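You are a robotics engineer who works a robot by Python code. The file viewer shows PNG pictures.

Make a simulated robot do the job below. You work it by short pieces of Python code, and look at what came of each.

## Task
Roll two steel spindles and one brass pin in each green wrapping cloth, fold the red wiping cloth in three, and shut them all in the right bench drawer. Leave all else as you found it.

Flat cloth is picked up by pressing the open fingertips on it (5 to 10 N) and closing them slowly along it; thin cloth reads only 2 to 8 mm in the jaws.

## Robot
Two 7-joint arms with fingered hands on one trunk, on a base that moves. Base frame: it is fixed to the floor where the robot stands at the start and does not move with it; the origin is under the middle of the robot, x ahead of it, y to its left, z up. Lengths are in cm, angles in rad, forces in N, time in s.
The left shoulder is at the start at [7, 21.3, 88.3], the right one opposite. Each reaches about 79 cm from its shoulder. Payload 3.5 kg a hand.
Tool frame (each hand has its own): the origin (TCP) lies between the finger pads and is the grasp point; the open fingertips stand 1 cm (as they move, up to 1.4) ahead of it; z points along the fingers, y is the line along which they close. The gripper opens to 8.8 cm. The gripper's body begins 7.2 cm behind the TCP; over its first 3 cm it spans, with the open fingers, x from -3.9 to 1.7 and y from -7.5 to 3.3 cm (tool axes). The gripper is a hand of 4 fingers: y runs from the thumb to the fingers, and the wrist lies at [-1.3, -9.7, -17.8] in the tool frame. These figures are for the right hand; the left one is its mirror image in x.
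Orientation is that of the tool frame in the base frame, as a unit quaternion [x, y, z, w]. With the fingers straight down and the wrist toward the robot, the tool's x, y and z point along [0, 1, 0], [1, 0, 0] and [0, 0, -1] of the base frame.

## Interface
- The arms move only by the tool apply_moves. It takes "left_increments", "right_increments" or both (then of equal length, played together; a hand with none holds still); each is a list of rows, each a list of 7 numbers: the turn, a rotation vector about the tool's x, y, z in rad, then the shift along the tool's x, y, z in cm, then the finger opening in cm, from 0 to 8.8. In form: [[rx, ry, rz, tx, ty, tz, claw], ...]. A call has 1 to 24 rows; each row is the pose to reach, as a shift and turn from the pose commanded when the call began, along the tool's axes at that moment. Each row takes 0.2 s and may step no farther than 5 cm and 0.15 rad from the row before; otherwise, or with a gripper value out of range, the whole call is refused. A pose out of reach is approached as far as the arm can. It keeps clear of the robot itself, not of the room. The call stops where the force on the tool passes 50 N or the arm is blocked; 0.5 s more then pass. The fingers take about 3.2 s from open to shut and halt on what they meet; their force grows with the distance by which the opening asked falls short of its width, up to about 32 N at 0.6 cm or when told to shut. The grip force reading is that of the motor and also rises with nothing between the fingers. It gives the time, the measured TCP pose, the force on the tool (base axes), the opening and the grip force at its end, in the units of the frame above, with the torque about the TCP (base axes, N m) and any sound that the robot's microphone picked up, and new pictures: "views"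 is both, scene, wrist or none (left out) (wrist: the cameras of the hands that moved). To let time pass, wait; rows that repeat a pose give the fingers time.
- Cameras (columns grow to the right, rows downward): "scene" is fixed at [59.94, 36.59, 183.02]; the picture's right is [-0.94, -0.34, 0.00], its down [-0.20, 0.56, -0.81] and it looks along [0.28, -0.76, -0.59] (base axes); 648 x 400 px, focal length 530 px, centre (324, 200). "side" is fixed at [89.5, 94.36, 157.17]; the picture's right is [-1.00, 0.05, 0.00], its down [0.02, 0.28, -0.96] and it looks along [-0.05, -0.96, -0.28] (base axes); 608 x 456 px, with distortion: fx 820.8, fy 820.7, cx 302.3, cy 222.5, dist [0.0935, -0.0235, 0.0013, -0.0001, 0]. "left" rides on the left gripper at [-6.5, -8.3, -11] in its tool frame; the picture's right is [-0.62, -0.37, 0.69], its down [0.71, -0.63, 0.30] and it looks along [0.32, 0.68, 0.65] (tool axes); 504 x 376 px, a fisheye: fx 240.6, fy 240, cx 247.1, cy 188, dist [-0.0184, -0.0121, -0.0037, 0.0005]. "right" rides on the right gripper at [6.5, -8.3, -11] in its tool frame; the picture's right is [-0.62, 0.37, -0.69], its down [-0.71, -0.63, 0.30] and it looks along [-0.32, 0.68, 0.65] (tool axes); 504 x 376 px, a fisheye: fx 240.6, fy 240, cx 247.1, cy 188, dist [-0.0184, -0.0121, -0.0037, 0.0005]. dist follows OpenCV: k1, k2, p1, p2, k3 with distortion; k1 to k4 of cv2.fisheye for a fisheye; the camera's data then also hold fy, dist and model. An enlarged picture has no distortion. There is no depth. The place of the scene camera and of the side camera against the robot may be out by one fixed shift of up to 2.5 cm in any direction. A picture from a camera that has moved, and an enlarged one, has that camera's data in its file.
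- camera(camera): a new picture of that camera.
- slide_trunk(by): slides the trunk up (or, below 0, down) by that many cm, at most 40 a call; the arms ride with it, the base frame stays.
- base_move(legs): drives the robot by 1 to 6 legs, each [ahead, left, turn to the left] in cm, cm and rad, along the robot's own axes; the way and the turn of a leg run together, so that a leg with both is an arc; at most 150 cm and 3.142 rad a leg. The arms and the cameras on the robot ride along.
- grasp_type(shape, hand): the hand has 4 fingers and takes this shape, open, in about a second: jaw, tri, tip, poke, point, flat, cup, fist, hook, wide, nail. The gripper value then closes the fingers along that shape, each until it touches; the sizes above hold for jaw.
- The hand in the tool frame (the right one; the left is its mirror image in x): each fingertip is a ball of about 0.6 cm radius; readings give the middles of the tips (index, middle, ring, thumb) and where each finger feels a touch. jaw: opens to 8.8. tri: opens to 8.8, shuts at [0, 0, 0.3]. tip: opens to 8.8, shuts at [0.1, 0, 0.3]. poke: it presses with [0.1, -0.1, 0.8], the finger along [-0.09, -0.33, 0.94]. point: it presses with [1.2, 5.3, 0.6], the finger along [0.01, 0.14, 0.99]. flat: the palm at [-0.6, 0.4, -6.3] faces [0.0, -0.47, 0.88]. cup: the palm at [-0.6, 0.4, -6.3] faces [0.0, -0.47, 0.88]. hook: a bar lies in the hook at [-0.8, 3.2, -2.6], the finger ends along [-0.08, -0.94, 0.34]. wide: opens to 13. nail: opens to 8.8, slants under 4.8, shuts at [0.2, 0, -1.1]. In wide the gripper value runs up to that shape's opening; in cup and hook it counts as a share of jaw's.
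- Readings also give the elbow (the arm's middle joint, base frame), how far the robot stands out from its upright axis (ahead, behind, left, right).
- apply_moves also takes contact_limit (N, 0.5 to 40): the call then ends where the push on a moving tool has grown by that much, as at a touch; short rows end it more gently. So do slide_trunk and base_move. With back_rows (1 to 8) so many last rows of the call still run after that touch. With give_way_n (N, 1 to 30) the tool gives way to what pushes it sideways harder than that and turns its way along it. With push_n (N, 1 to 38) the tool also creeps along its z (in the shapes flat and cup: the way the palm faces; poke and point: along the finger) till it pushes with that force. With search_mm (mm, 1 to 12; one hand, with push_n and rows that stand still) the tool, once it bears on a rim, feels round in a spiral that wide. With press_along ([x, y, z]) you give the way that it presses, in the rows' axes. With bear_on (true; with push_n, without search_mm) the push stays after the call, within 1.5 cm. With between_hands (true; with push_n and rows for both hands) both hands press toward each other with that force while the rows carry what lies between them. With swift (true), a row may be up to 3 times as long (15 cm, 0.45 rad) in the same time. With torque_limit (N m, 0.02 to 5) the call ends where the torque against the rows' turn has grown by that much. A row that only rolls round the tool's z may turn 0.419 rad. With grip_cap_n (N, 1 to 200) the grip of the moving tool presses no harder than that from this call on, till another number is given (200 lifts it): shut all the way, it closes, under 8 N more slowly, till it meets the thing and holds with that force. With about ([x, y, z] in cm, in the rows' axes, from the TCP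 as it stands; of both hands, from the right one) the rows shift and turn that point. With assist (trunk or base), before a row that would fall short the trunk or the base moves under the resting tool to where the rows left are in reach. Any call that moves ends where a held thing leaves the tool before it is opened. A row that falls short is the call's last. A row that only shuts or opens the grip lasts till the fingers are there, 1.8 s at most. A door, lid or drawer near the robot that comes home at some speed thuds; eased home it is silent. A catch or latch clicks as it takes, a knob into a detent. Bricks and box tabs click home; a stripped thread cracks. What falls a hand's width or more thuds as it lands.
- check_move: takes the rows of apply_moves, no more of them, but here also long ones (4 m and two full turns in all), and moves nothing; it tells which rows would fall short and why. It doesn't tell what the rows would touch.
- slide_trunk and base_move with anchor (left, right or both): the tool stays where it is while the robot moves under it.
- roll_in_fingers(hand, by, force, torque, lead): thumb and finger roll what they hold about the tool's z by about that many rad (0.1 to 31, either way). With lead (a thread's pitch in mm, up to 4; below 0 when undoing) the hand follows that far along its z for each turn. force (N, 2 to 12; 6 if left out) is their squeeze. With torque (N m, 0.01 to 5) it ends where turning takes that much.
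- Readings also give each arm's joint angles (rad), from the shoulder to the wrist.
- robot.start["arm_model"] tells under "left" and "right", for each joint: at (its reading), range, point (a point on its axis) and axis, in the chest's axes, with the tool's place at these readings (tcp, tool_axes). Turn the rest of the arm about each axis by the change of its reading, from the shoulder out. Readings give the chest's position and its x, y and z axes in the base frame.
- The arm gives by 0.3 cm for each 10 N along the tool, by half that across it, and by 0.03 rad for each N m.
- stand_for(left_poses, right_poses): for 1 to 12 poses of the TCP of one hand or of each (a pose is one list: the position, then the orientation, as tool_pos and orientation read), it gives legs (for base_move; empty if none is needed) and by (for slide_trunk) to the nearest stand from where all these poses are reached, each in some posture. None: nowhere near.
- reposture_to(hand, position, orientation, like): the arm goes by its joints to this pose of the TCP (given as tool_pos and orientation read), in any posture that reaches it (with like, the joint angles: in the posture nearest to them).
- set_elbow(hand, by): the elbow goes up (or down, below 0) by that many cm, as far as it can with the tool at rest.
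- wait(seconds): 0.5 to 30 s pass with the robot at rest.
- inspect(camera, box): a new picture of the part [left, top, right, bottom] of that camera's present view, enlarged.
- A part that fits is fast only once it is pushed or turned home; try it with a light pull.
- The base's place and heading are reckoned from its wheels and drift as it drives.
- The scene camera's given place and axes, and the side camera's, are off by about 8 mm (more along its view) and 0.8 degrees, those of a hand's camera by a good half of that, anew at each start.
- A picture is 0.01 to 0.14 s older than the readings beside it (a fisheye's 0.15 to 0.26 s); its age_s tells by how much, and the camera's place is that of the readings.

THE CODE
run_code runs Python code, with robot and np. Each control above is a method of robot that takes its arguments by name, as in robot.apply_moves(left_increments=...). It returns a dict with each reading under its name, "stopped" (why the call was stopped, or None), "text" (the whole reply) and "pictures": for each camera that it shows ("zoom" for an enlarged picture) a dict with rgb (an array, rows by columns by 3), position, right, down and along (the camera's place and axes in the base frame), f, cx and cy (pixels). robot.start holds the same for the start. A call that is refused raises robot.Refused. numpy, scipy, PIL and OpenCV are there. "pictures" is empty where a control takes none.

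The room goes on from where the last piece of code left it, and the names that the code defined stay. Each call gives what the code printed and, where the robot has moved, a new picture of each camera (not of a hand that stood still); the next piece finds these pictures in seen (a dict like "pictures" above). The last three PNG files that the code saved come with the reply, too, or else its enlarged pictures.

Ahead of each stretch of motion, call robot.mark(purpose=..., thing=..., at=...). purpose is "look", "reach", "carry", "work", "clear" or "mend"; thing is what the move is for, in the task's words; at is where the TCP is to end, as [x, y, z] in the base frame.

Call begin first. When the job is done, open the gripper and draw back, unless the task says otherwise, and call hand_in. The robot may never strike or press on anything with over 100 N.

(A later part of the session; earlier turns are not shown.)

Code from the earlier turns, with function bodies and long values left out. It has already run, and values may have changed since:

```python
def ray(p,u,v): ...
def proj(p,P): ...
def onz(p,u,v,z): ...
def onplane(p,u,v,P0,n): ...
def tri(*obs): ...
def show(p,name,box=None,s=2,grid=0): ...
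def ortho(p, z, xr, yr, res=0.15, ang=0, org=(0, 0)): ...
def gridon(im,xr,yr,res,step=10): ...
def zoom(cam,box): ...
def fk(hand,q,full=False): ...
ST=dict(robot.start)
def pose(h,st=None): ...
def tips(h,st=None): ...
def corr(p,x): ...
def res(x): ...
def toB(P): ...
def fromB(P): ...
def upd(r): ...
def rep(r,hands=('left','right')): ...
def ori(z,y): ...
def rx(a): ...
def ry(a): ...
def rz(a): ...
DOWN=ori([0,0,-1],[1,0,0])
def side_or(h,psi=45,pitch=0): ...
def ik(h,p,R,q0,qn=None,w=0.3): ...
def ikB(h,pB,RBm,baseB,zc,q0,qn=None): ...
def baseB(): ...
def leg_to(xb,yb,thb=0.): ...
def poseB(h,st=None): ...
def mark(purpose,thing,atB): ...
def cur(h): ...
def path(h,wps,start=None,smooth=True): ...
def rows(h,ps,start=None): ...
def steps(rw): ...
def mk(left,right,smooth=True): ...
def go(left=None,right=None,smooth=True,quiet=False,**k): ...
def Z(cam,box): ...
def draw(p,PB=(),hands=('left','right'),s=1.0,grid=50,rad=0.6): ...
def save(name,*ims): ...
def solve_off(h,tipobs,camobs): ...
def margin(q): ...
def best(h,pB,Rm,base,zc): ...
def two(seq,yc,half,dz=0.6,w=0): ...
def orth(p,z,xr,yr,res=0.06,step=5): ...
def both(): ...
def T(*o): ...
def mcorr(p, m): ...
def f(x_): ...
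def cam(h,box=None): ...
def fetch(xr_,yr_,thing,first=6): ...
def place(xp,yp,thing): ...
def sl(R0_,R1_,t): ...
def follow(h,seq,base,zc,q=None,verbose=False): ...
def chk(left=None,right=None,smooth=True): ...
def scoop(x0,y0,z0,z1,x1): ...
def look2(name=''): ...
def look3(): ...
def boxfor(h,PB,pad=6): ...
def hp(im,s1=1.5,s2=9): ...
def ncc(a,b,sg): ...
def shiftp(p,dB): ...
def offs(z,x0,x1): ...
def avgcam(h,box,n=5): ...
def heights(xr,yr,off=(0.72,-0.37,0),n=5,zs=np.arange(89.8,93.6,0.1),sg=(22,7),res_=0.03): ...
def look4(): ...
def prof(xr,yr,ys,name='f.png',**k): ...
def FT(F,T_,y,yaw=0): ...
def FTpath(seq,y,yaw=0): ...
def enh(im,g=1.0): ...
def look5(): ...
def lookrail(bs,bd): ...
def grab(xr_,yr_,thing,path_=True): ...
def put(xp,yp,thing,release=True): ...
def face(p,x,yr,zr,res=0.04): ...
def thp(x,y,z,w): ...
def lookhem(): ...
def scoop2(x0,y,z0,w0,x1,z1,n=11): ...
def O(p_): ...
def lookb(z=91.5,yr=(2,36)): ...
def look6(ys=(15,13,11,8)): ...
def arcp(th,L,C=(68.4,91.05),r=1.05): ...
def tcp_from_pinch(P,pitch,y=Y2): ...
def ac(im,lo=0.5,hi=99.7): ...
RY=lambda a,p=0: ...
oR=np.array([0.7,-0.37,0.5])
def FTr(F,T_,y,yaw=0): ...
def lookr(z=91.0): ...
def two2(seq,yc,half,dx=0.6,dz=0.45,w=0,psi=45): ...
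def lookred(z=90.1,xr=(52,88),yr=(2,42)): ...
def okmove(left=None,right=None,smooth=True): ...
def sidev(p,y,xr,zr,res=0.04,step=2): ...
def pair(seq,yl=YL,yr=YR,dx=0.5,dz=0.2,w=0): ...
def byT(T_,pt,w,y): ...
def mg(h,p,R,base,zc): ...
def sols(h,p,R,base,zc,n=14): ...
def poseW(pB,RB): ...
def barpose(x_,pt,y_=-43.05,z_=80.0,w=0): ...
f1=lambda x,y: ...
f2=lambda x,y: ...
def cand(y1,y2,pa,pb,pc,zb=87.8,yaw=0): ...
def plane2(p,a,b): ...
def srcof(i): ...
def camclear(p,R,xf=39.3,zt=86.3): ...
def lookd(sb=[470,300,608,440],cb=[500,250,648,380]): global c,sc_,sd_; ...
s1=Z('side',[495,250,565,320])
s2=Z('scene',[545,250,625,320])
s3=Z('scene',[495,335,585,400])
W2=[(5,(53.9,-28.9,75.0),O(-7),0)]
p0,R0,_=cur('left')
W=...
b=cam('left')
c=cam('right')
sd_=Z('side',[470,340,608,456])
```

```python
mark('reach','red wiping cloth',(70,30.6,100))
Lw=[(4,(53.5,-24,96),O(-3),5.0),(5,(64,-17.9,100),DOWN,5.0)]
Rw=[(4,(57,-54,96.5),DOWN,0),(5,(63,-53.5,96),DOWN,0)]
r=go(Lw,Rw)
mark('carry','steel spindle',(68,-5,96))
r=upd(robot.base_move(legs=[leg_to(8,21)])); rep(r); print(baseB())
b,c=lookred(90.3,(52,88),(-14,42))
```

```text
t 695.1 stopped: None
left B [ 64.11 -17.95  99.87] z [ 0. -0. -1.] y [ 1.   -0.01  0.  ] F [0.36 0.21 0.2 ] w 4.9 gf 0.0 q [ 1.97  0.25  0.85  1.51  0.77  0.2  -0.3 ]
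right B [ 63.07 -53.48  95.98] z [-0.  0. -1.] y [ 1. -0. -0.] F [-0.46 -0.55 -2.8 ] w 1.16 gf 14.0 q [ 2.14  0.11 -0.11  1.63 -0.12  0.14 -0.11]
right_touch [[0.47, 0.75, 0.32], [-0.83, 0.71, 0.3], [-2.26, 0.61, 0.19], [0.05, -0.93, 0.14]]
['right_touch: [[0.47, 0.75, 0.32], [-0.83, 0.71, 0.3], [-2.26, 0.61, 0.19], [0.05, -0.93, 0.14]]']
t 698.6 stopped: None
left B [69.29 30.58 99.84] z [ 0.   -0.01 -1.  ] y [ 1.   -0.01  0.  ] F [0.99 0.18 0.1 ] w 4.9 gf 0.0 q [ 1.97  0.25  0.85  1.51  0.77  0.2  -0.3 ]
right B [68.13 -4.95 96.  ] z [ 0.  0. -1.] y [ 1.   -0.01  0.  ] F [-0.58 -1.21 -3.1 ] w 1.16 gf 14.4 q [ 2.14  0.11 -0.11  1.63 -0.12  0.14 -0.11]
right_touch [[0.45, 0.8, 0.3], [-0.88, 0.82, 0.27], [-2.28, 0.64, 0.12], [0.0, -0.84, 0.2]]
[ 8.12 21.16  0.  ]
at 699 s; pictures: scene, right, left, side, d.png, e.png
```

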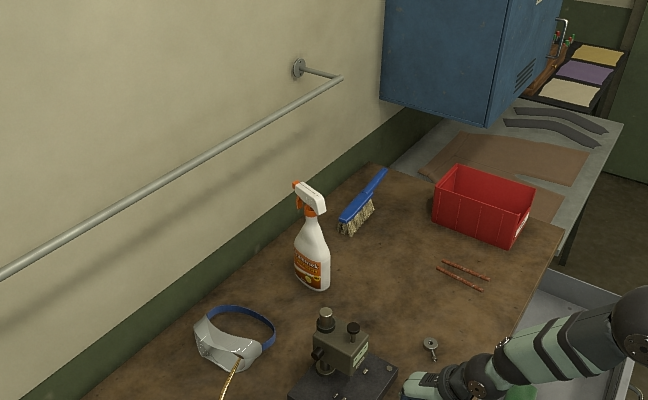

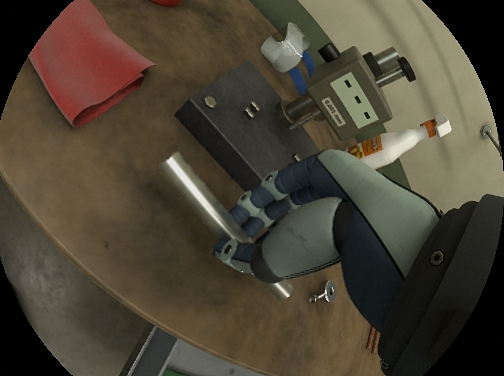

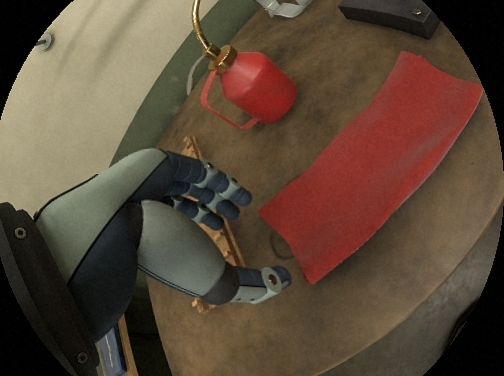

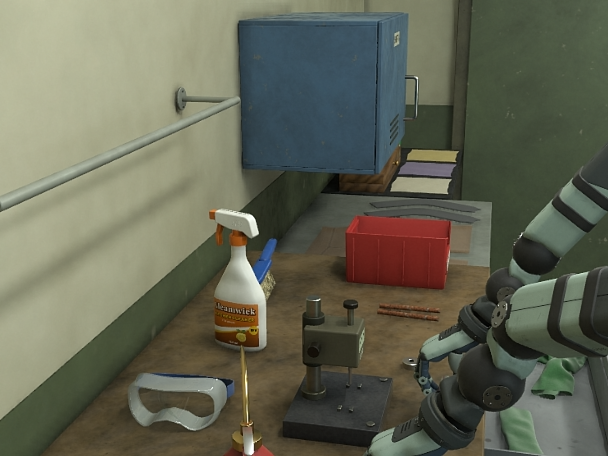

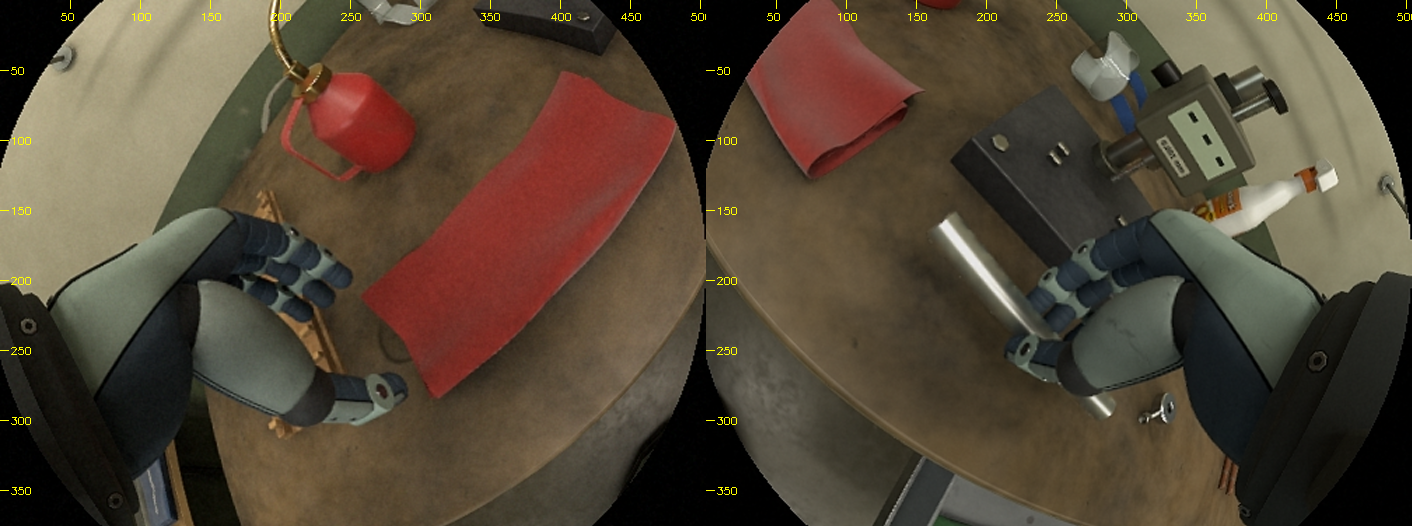

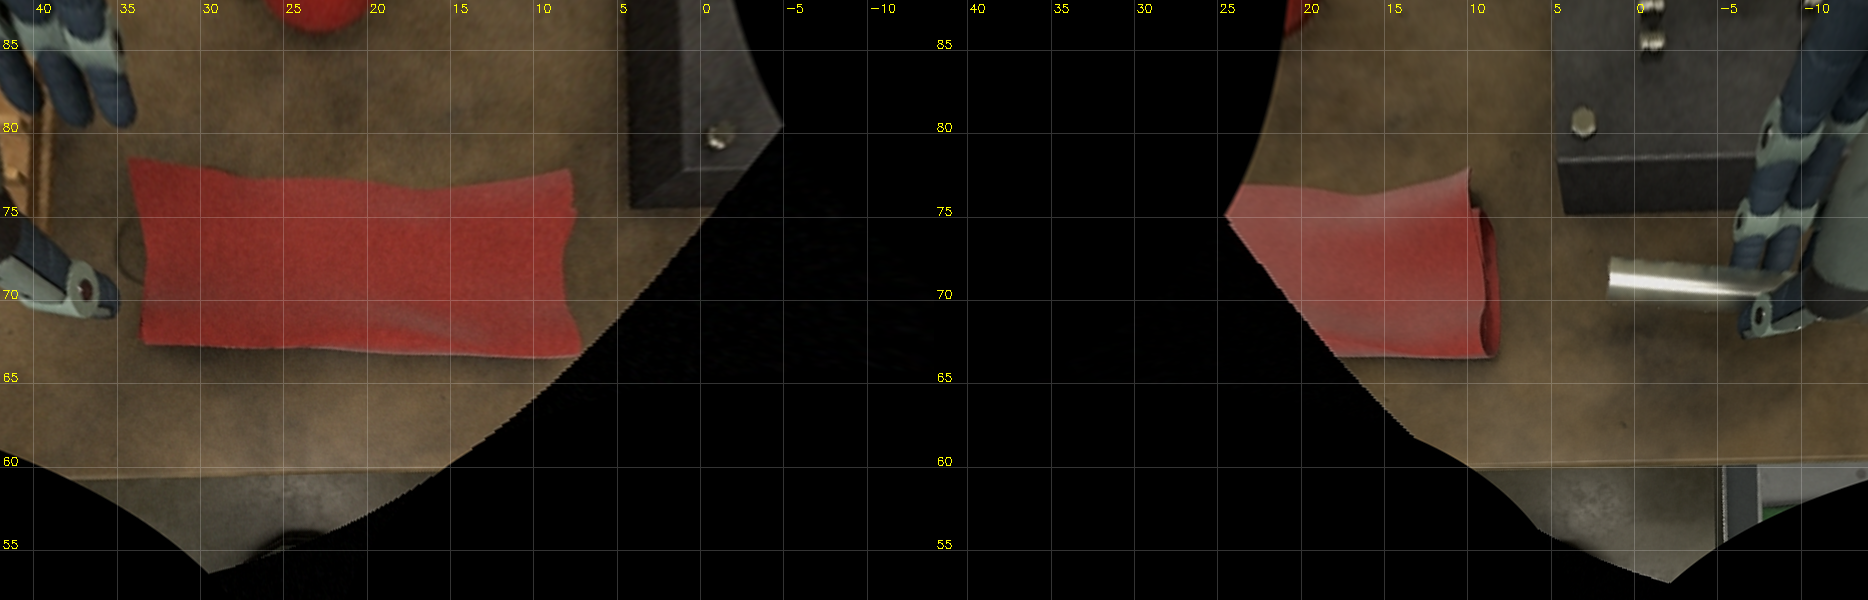

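```python
mark('carry','steel spindle',(70,-4.5,91.3))
r=go(None,[(4,(70,-4.5,92.6),DOWN,0)],quiet=True)
r=go(None,[(6,(70,-4.5,90.9),DOWN,0)],smooth=False,contact_limit=4)
z3=cam('right',[140,130,330,330]); save('d.png',ac(draw(z3,s=1.2,hands=('right',))))
```

```text
t 701.7 stopped: stopped in row 6 (right hand): the force on the tool changed by as much as was asked; the commanded pose now lies on the row's line, as far along as the tool got
right B [70.07 -4.56 91.52] z [-0. -0. -1.] y [ 1.  0. -0.] F [-0.7  -0.83 -2.1 ] w 1.16 gf 14.5 q [ 1.97  0.1  -0.08  1.46 -0.11  0.14 -0.1 ]
right_touch [[0.55, 0.83, 0.34], [-0.9, 0.7, 0.24], [-2.21, 0.54, 0.16], [0.02, -0.86, 0.19]]
['right_touch: [[0.55, 0.83, 0.34], [-0.9, 0.7, 0.24], [-2.21, 0.54, 0.16], [0.02, -0.86, 0.19]]']
at 702 s; pictures: scene, right, side, d.png
```

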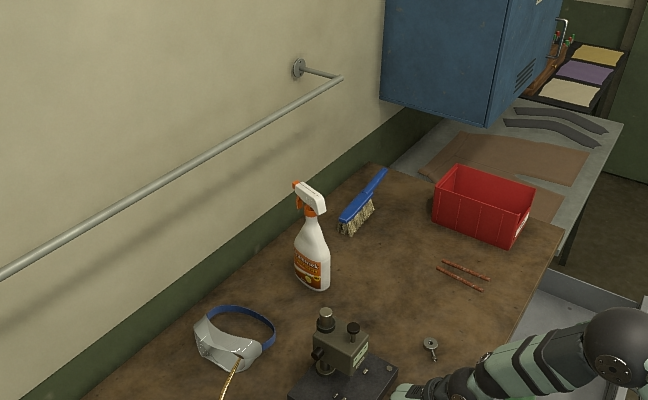

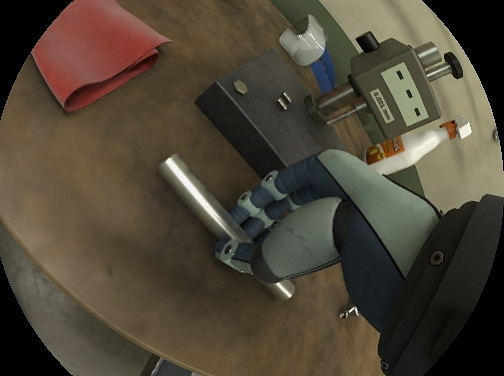

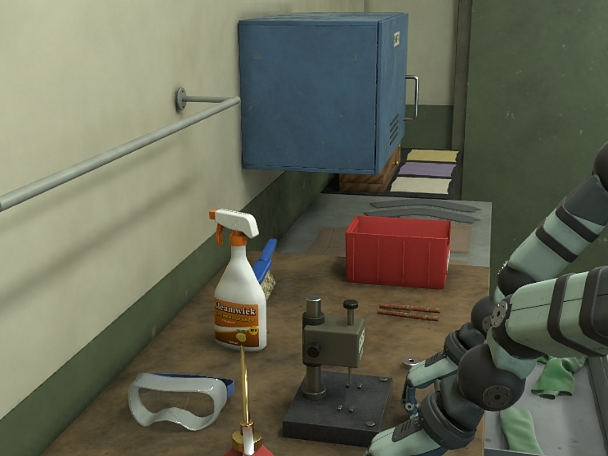

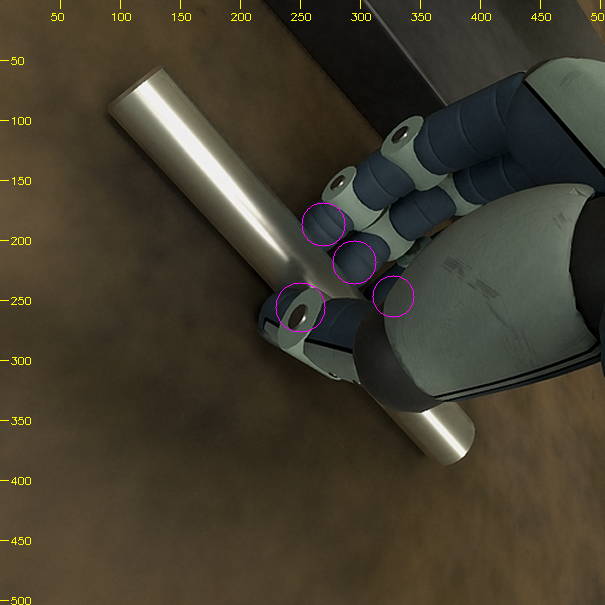

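```python
p0=cur('right')[0]
mark('clear','steel spindle',p0)
r=go(None,[(1,p0+[0,0,-0.1],DOWN,1.6),(1,None,None,2.0),(1,None,None,2.4),(2,None,None,2.4)],smooth=False)
c1=cam('right',[140,130,330,330])
z4=cam('right',[20,0,200,140]); z5=cam('left',[240,150,380,300])
save('d.png',ac(draw(c1,s=1.2,hands=('right',))))
save('e.png',ac(draw(z4,s=1.4,hands=())),ac(draw(z5,s=1.4,hands=())))
```

```text
t 703.6 stopped: None
right B [70.06 -4.52 91.39] z [ 0.  0. -1.] y [ 1.   -0.01  0.  ] F [-0.23 -1.   -1.1 ] w 2.41 gf 0.1 q [ 1.97  0.11 -0.08  1.46 -0.11  0.15 -0.09]
at 704 s; pictures: scene, right, side, d.png, e.png
```

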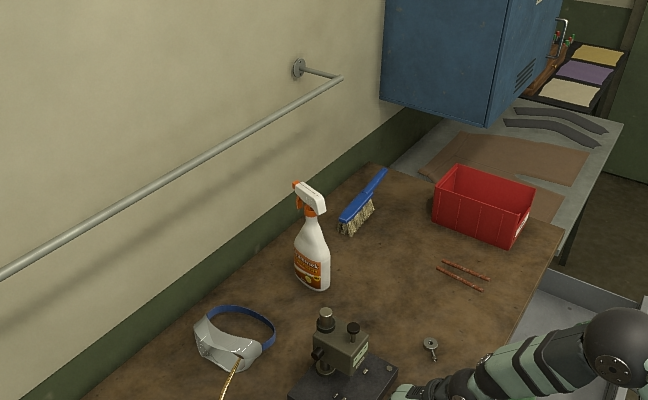

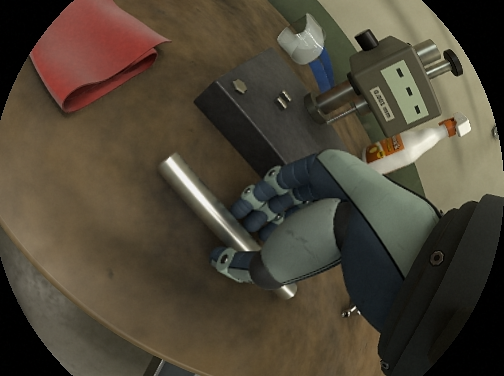

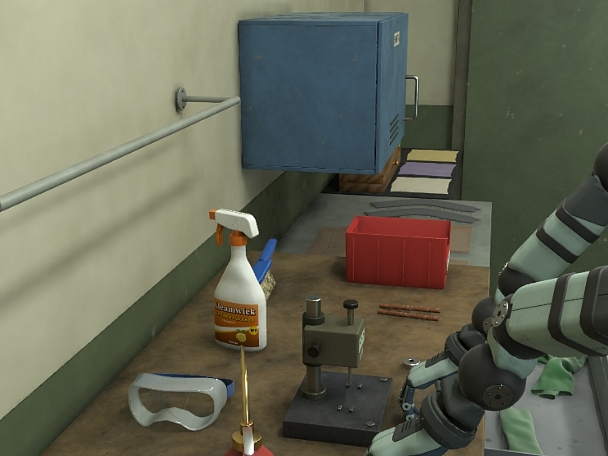

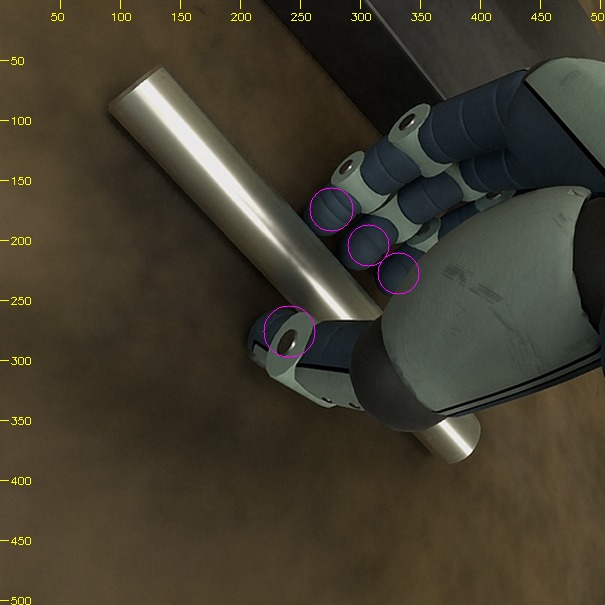

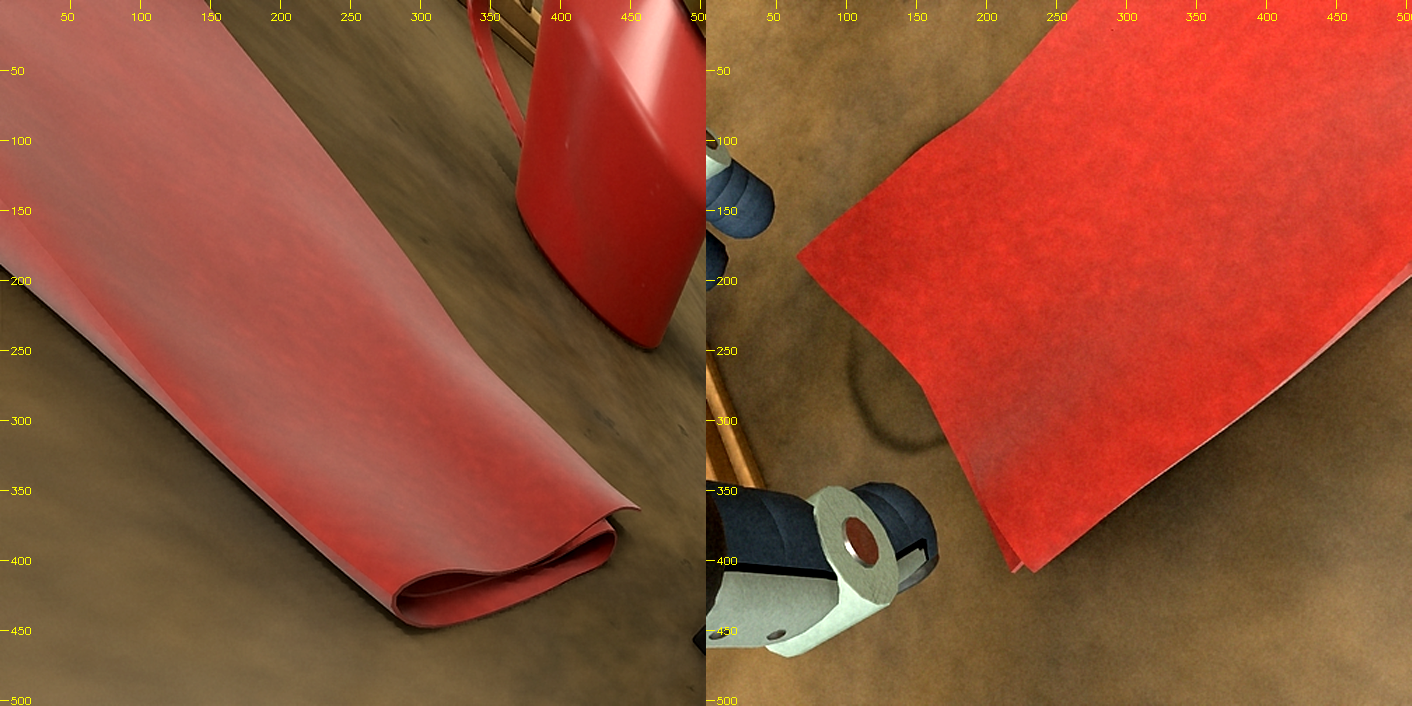

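```python
bs=b; z4s=shiftp(z4,-oR)
print('flap corner R',T((z4s,456,364),(b,401,51)))
print('far fold R',toB(onz(z4s,440,390,90.6)),'near fold R',toB(onz(z4s,281,430,90.7)))
print('flap corner L',[toB(onz(z5,64,183,z_)) for z_ in (91,91.5,92)],'near L',toB(onz(z5,235,408,90.8)),toB(onz(z5,220,409,90.4)))
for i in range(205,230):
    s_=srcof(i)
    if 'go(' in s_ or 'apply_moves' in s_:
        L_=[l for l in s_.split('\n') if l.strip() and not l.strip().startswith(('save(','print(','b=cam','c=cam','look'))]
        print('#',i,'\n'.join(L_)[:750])
```

```text
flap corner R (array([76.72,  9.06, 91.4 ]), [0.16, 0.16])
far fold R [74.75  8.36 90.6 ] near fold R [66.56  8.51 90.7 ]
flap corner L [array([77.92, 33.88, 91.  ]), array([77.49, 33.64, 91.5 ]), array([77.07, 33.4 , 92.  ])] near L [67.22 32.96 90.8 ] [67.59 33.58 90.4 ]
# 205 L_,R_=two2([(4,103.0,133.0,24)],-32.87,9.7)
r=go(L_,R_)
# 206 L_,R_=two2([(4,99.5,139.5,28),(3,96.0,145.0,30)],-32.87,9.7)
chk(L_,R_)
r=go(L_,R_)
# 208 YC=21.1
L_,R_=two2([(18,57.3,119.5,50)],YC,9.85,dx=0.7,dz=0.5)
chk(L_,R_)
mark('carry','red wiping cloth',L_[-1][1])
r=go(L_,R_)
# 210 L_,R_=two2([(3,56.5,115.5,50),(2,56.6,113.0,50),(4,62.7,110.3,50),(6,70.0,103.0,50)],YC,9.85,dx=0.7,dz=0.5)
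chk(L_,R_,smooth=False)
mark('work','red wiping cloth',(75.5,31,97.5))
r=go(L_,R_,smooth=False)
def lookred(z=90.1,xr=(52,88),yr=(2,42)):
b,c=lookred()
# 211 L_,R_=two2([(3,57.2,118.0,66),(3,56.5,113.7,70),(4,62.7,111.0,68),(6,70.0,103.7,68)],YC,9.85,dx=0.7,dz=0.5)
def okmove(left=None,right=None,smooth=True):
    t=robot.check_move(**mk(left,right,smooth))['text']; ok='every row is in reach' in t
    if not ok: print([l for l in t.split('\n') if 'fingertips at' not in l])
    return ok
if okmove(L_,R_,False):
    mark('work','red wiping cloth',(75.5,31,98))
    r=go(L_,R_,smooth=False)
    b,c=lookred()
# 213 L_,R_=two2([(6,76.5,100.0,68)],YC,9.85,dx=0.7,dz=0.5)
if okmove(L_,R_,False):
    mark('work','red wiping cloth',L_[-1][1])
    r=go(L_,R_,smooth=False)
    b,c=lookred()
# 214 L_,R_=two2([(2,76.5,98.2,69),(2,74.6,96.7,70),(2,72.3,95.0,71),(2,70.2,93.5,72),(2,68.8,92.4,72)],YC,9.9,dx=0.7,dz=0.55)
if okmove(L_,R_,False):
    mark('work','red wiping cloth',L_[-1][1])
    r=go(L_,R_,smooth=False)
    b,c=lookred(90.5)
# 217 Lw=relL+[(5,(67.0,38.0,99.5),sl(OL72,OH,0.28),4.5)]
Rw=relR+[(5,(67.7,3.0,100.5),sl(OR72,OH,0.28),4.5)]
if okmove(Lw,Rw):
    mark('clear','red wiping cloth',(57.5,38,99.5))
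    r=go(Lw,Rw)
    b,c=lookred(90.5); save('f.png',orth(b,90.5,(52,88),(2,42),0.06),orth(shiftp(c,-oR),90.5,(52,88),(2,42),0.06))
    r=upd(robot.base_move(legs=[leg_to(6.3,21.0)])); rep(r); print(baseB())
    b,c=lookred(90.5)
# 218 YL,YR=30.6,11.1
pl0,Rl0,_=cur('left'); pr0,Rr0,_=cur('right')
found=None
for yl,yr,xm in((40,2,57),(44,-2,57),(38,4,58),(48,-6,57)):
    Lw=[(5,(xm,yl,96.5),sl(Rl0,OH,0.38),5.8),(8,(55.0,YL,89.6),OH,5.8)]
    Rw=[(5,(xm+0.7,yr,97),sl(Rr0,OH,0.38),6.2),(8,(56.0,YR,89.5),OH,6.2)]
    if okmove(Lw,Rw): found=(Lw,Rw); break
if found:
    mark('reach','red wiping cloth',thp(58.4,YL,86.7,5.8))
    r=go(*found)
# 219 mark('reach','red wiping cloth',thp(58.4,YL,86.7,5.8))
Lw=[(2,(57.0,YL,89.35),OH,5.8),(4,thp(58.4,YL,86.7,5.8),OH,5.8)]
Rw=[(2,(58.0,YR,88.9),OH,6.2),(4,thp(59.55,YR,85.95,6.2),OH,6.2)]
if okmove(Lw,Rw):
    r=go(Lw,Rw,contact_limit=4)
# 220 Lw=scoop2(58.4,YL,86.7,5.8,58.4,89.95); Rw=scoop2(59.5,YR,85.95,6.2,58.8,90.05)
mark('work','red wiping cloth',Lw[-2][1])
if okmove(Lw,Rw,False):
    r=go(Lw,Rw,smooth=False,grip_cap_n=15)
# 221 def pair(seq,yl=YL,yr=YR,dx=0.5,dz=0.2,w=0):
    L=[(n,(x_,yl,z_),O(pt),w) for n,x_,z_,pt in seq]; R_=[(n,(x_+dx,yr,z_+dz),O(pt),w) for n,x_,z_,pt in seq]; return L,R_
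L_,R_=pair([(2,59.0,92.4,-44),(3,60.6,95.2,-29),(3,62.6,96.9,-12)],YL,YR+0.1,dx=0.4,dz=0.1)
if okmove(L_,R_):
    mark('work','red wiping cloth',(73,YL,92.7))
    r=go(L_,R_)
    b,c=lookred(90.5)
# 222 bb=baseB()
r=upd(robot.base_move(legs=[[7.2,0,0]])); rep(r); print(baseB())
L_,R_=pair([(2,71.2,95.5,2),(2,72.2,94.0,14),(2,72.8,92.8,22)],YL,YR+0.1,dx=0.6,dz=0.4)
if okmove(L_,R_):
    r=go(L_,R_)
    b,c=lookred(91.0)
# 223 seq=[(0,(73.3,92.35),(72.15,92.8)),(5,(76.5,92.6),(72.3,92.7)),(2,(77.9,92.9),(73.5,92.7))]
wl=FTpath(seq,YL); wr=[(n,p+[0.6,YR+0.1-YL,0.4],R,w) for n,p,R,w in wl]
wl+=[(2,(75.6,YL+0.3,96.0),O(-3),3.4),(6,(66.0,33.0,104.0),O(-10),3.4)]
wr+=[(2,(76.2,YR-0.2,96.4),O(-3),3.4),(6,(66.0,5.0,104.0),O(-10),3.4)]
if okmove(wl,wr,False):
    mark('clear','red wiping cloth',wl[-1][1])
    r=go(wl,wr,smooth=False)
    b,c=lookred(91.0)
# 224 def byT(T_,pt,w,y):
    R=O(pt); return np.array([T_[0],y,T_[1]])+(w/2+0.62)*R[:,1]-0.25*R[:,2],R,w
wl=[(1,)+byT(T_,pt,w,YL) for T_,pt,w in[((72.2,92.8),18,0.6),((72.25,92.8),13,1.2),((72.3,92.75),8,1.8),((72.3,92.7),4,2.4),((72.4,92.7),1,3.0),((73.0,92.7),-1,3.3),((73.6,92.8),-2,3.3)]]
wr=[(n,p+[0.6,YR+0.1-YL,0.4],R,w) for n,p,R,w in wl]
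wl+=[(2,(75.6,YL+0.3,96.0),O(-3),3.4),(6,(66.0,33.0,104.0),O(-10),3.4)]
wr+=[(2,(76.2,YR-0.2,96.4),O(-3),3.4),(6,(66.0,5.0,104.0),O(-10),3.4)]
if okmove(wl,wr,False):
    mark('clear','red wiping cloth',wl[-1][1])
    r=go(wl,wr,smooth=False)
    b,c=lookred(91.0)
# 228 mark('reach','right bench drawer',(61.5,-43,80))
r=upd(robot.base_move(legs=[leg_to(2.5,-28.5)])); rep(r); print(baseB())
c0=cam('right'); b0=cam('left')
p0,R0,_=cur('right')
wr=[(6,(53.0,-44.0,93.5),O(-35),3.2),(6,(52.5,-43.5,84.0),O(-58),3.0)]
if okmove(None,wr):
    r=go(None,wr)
at 704 s; pictures: none, as the robot has not moved
```

```python
YL,YR=30.5,11.3
p0=cur('right')[0]
aL=FT((78.6,92.3),(73.1,92.7),YL); aR=FTr((77.9,92.3),(72.4,92.7),YR)
Lw=[(3,(70,30.6,99.5),DOWN,4.5),(6,(74.5,YL,97),O(2),4.3),(4,)+aL]
Rw=[(3,p0+[0,0.3,3.2],DOWN,2.4),(6,(73.5,9,96.5),O(2),4.3),(4,)+aR]
mark('reach','red wiping cloth',(75.8,YL,91))
if okmove(Lw,Rw):
    r=go(Lw,Rw)
def lookp(bl=[170,110,370,330],br=[130,110,330,330],s=1.45):
    global b,c
    b=cam('left',bl); c=cam('right',br); save('d.png',ac(draw(b,s=s,hands=('left',))),ac(draw(c,s=s,hands=('right',))))
lookp()
save('e.png',orth(cam('left'),91.0,(62,84),(2,38),0.05,2),orth(shiftp(cam('right'),-oR),91.0,(62,84),(2,38),0.05,2))
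```

```text
t 706.8 stopped: None
left B [75.88 30.52 92.73] z [-0.07  0.   -1.  ] y [ 1.    0.   -0.07] F [0.71 0.42 0.3 ] w 4.35 gf 0.1 q [ 1.69  0.03  0.75  0.88  0.65 -0.07 -0.47]
right B [75.76 10.98 93.28] z [-0.07 -0.   -1.  ] y [ 1.    0.   -0.07] F [-0.49 -1.18 -1.  ] w 4.18 gf 0.0 q [ 1.83 -0.19  0.07  1.    0.13 -0.26  0.12]
at 707 s; pictures: scene, right, left, side, d.png, e.png
```

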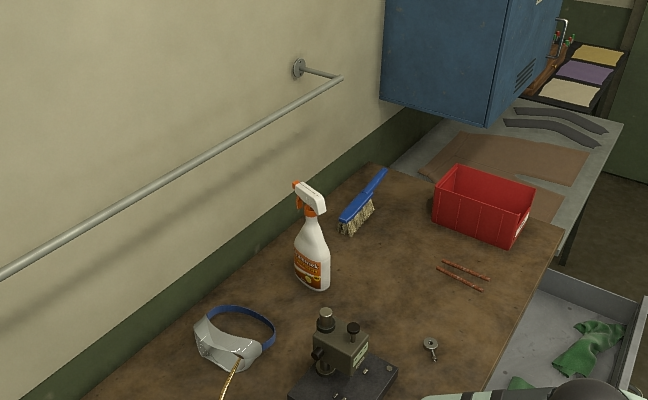

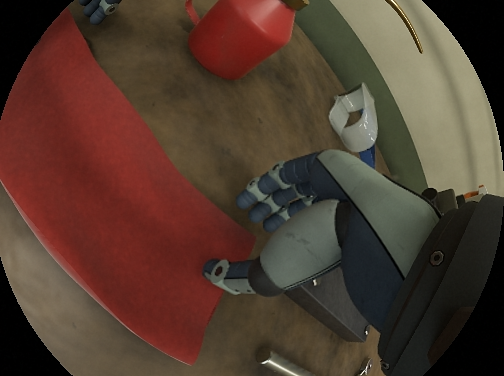

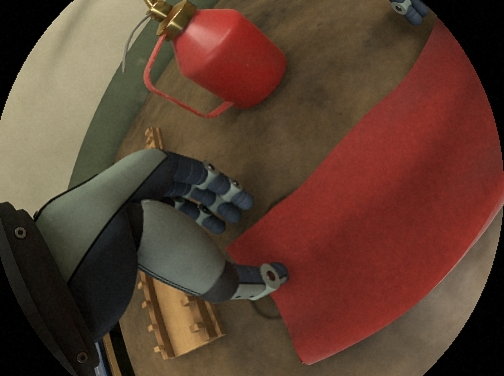

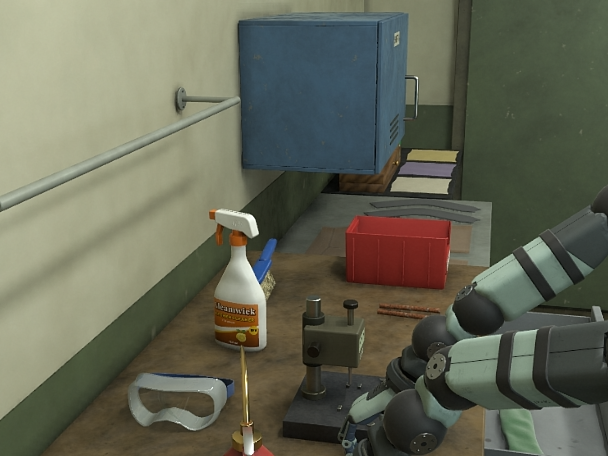

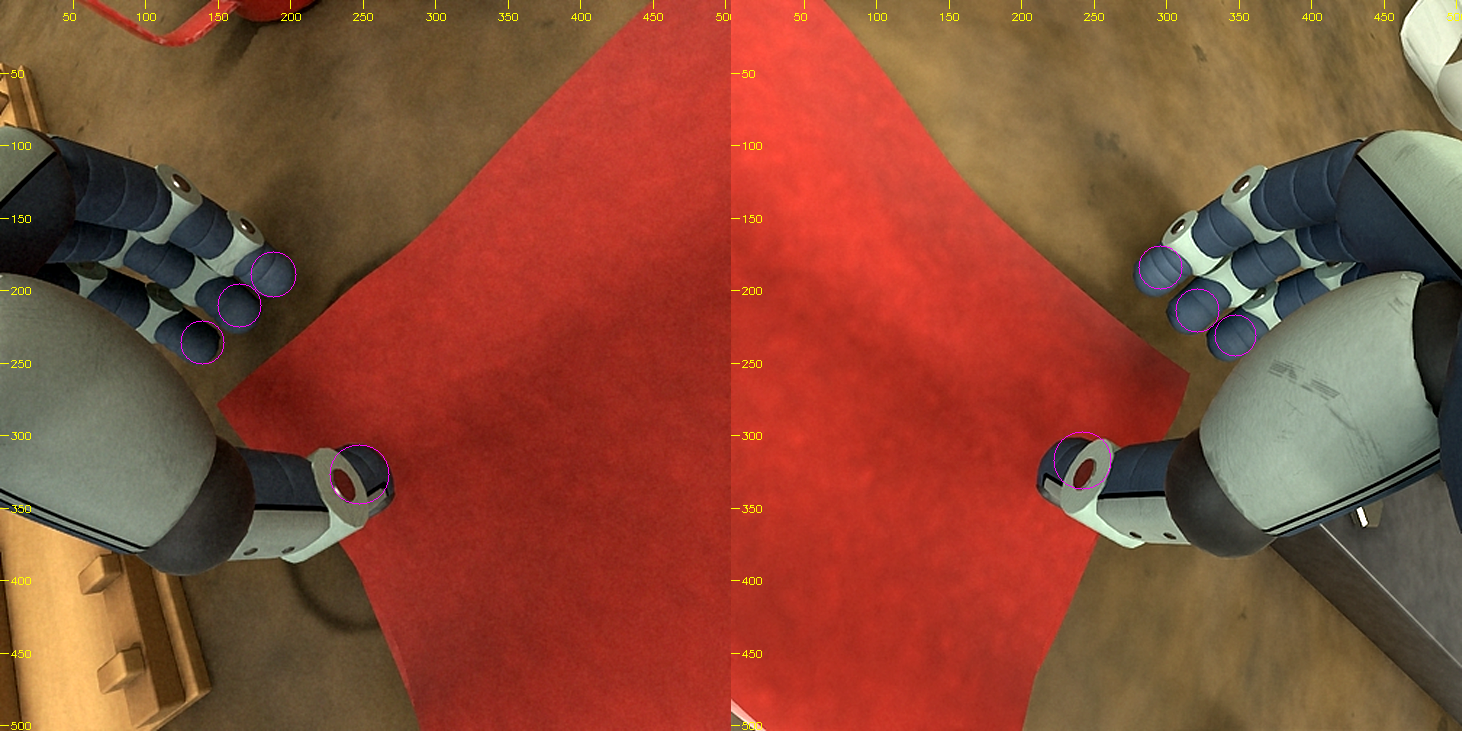

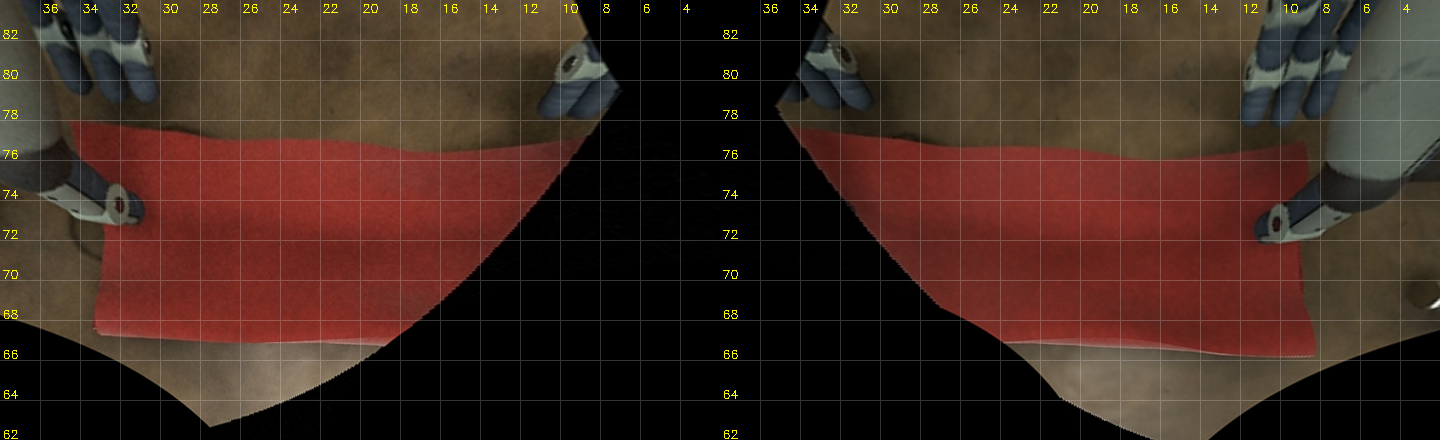

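```python
aL=FT((78.6,90.58),(73.1,90.85),YL); aR=FTr((77.9,90.55),(72.4,90.8),YR)
r=go([(5,)+aL],[(5,)+aR],smooth=False,contact_limit=7)
print(toB(tips('left')),toB(tips('right'))-oR)
lookp()
```

```text
t 708.3 stopped: None
left B [75.87 30.47 91.03] z [-0.05 -0.   -1.  ] y [ 1.   -0.01 -0.05] F [0.56 0.58 1.7 ] w 4.35 gf 0.0 q [ 1.65  0.03  0.74  0.88  0.6  -0.03 -0.47]
right B [75.97 11.01 91.57] z [-0.04 -0.   -1.  ] y [ 1.   -0.   -0.04] F [-0.75 -0.64  1.8 ] w 4.18 gf 0.0 q [ 1.79 -0.2   0.07  0.99  0.14 -0.18  0.13]
left_touch [[-0.79, 2.95, 1.03], [0.59, 2.76, 1.03], None, None]
right_touch [[0.84, 2.76, 0.97], None, None, None]
['left_touch: [[-0.79, 2.95, 1.03], [0.59, 2.76, 1.03], -, -]', 'right_touch: [[0.84, 2.76, 0.97], -, -, -]']
[[78.49 29.99 90.63]
 [78.71 31.34 90.6 ]
 [78.62 32.79 90.84]
 [72.99 30.52 90.94]] [[77.96 11.95 90.64]
 [77.91 10.34 90.66]
 [78.07  9.08 90.96]
 [72.52 11.38 90.95]]
at 708 s; pictures: scene, right, left, side, d.png
```

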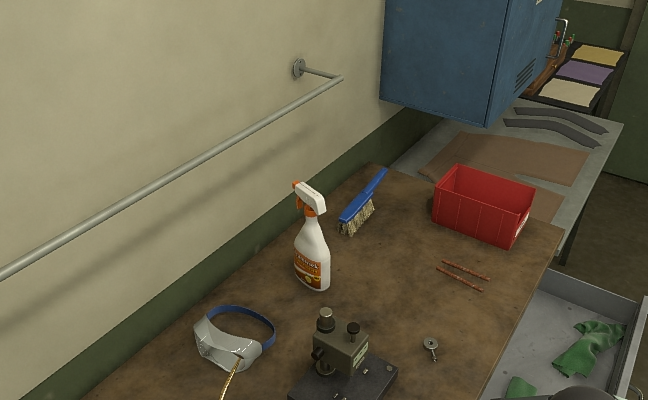

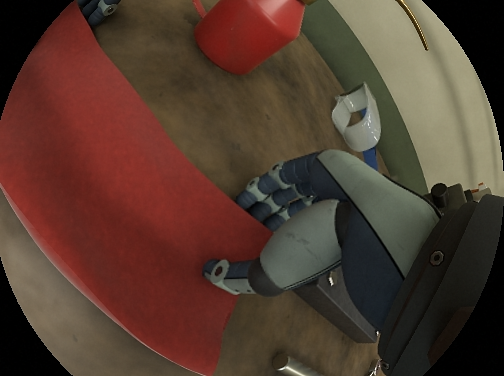

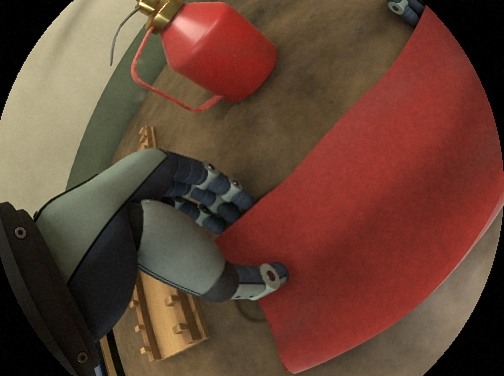

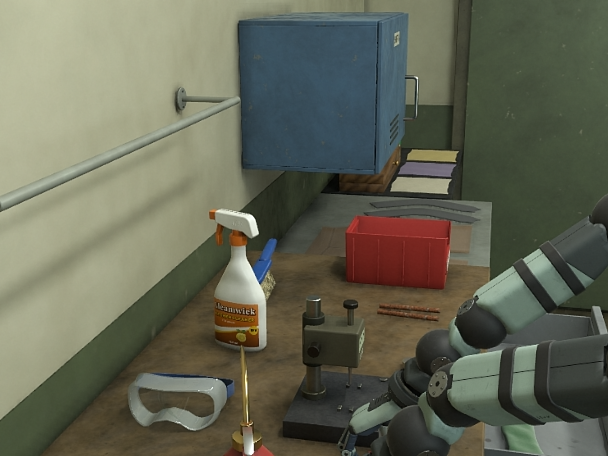

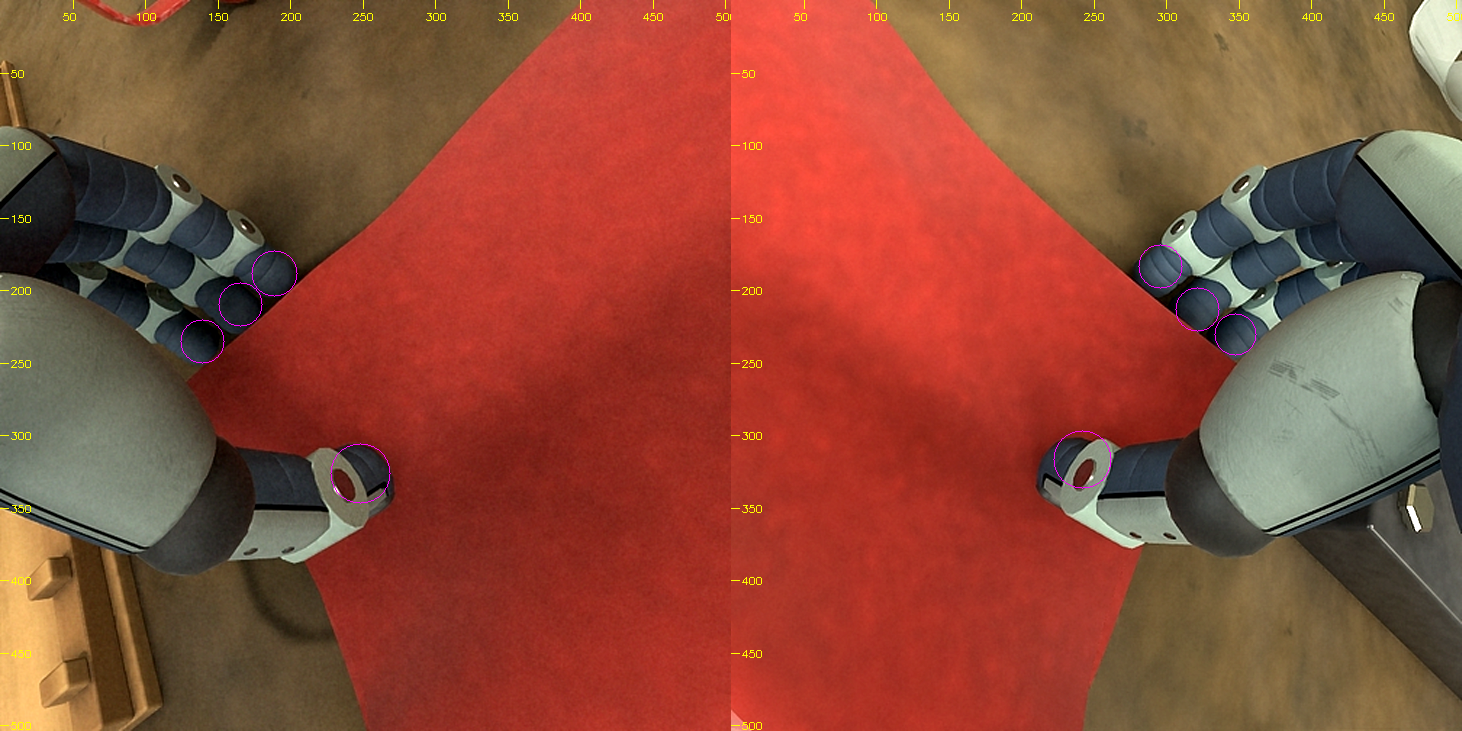

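```python
sL=[(0,(78.6,90.58),(73.1,90.85)),(1,(78.5,90.6),(73.1,90.68)),(7,(75.3,90.6),(73.1,90.7)),(2,(74.45,90.66),(73.2,90.76))]
sR=[(0,(77.9,90.58),(72.45,90.85)),(1,(77.8,90.6),(72.45,90.66)),(7,(74.65,90.6),(72.45,90.68)),(2,(73.8,90.66),(72.55,90.74))]
wl=FTpath(sL,YL)+[(2,None,None,0)]; wr=[(n,p+oR,R,w) for n,p,R,w in FTpath(sR,YR)]+[(2,None,None,0)]
mark('work','red wiping cloth',wl[-2][1])
r=go(wl,wr,smooth=False,grip_cap_n=20)
print(toB(tips('left')),toB(tips('right'))-oR)
lookp()
```

```text
t 711.2 stopped: None
left B [73.79 30.49 90.97] z [-0.09 -0.   -1.  ] y [ 1.    0.   -0.09] F [0.16 0.15 0.8 ] w 0.88 gf 20.0 q [ 1.69  0.07  0.75  1.    0.64 -0.01 -0.43]
right B [73.99 10.9  91.51] z [-0.06  0.   -1.  ] y [ 1.    0.   -0.06] F [ 0.55 -0.46  4.2 ] w 0.85 gf 20.3 q [ 1.85 -0.19  0.08  1.12  0.13 -0.14  0.13]
right_touch [[0.54, 1.11, 0.98], None, None, None]
['right_touch: [[0.54, 1.11, 0.98], -, -, -]']
[[74.78 30.09 90.51]
 [74.77 31.36 90.63]
 [74.34 32.75 90.88]
 [73.72 30.43 91.05]] [[74.25 11.52 90.57]
 [74.33 10.38 90.58]
 [73.91  9.04 90.96]
 [73.09 11.34 91.12]]
at 711 s; pictures: scene, right, left, side, d.png
```

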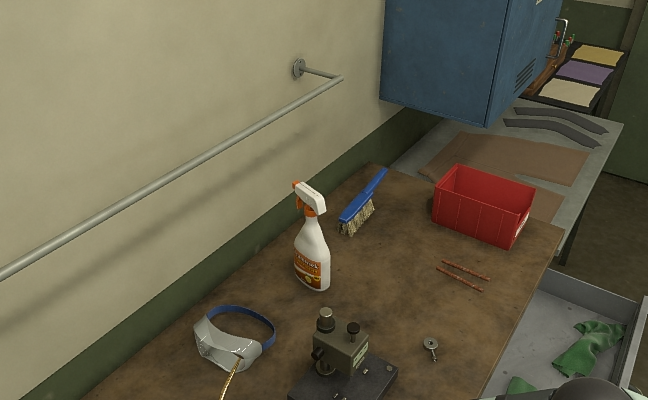

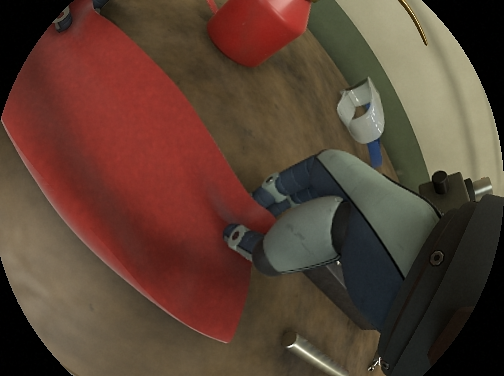

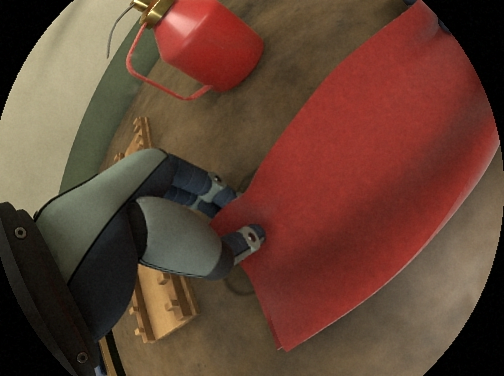

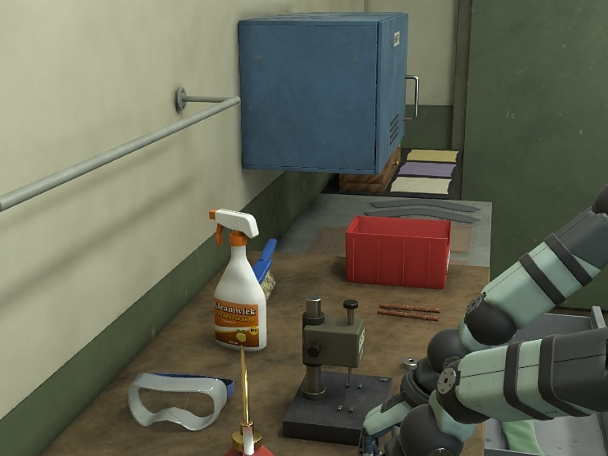

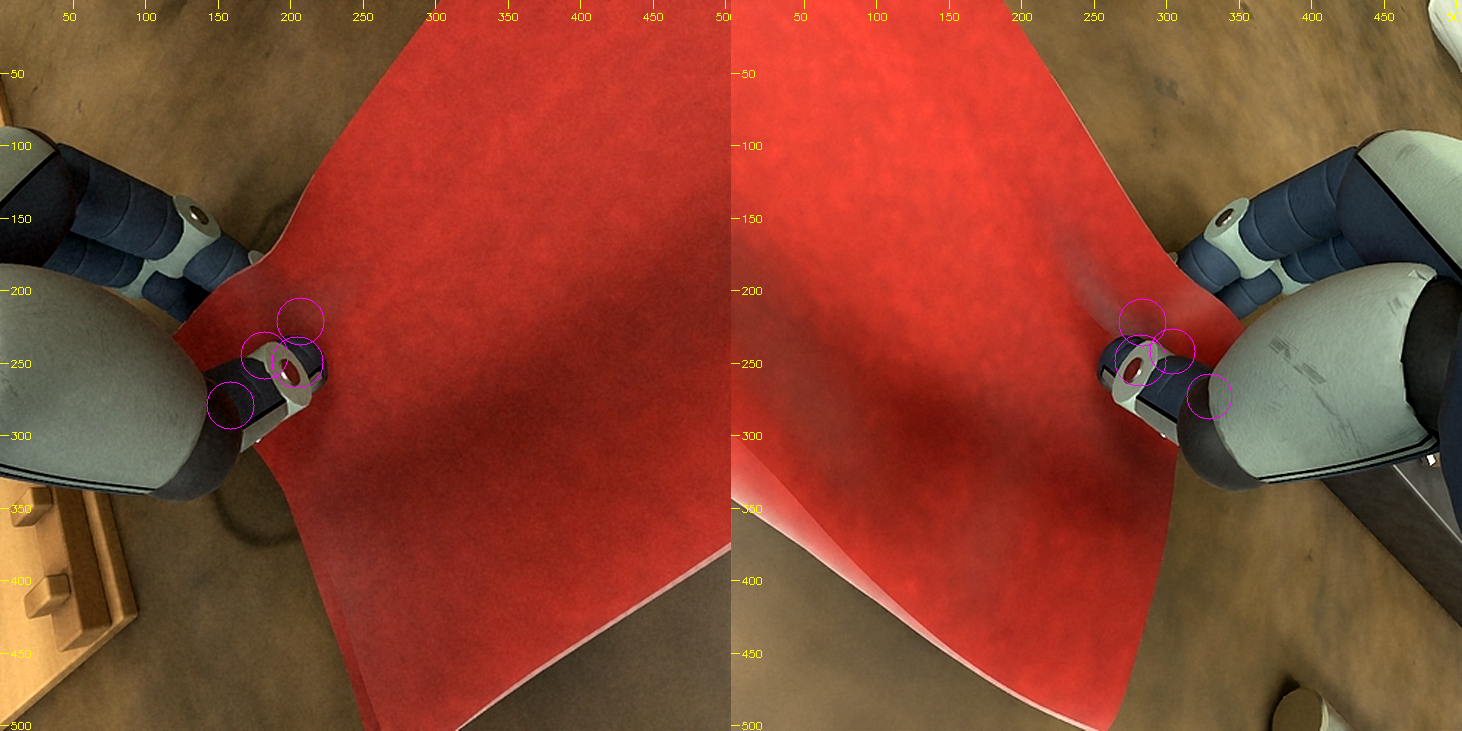

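```python
mark('carry','red wiping cloth',(69,YL,102))
L_,R_=pair([(3,73.5,92.8,5),(4,72.0,96.5,5)],YL,YR-0.37,dx=0.1,dz=0.5)
r=go(L_,R_)
b=cam('left'); c=cam('right'); save('d.png',ac(draw(b,s=1.45,hands=())),ac(draw(c,s=1.45,hands=())))
save('e.png',ac(draw(Z('side',[330,380,480,456]),s=1.3,hands=())))
```

```text
t 713.7 stopped: None
left B [72.01 30.51 96.46] z [-0.09 -0.   -1.  ] y [ 1.   -0.   -0.09] F [0.62 0.39 0.2 ] w 0.68 gf 19.6 q [ 1.85  0.15  0.82  1.22  0.74  0.03 -0.4 ]
right B [71.93 10.93 96.89] z [-0.09 -0.   -1.  ] y [ 1.    0.   -0.09] F [-0.35 -0.94 -1.5 ] w 0.61 gf 20.4 q [ 2.05 -0.18  0.12  1.32  0.13 -0.17  0.15]
at 714 s; pictures: scene, right, left, side, d.png, e.png
```

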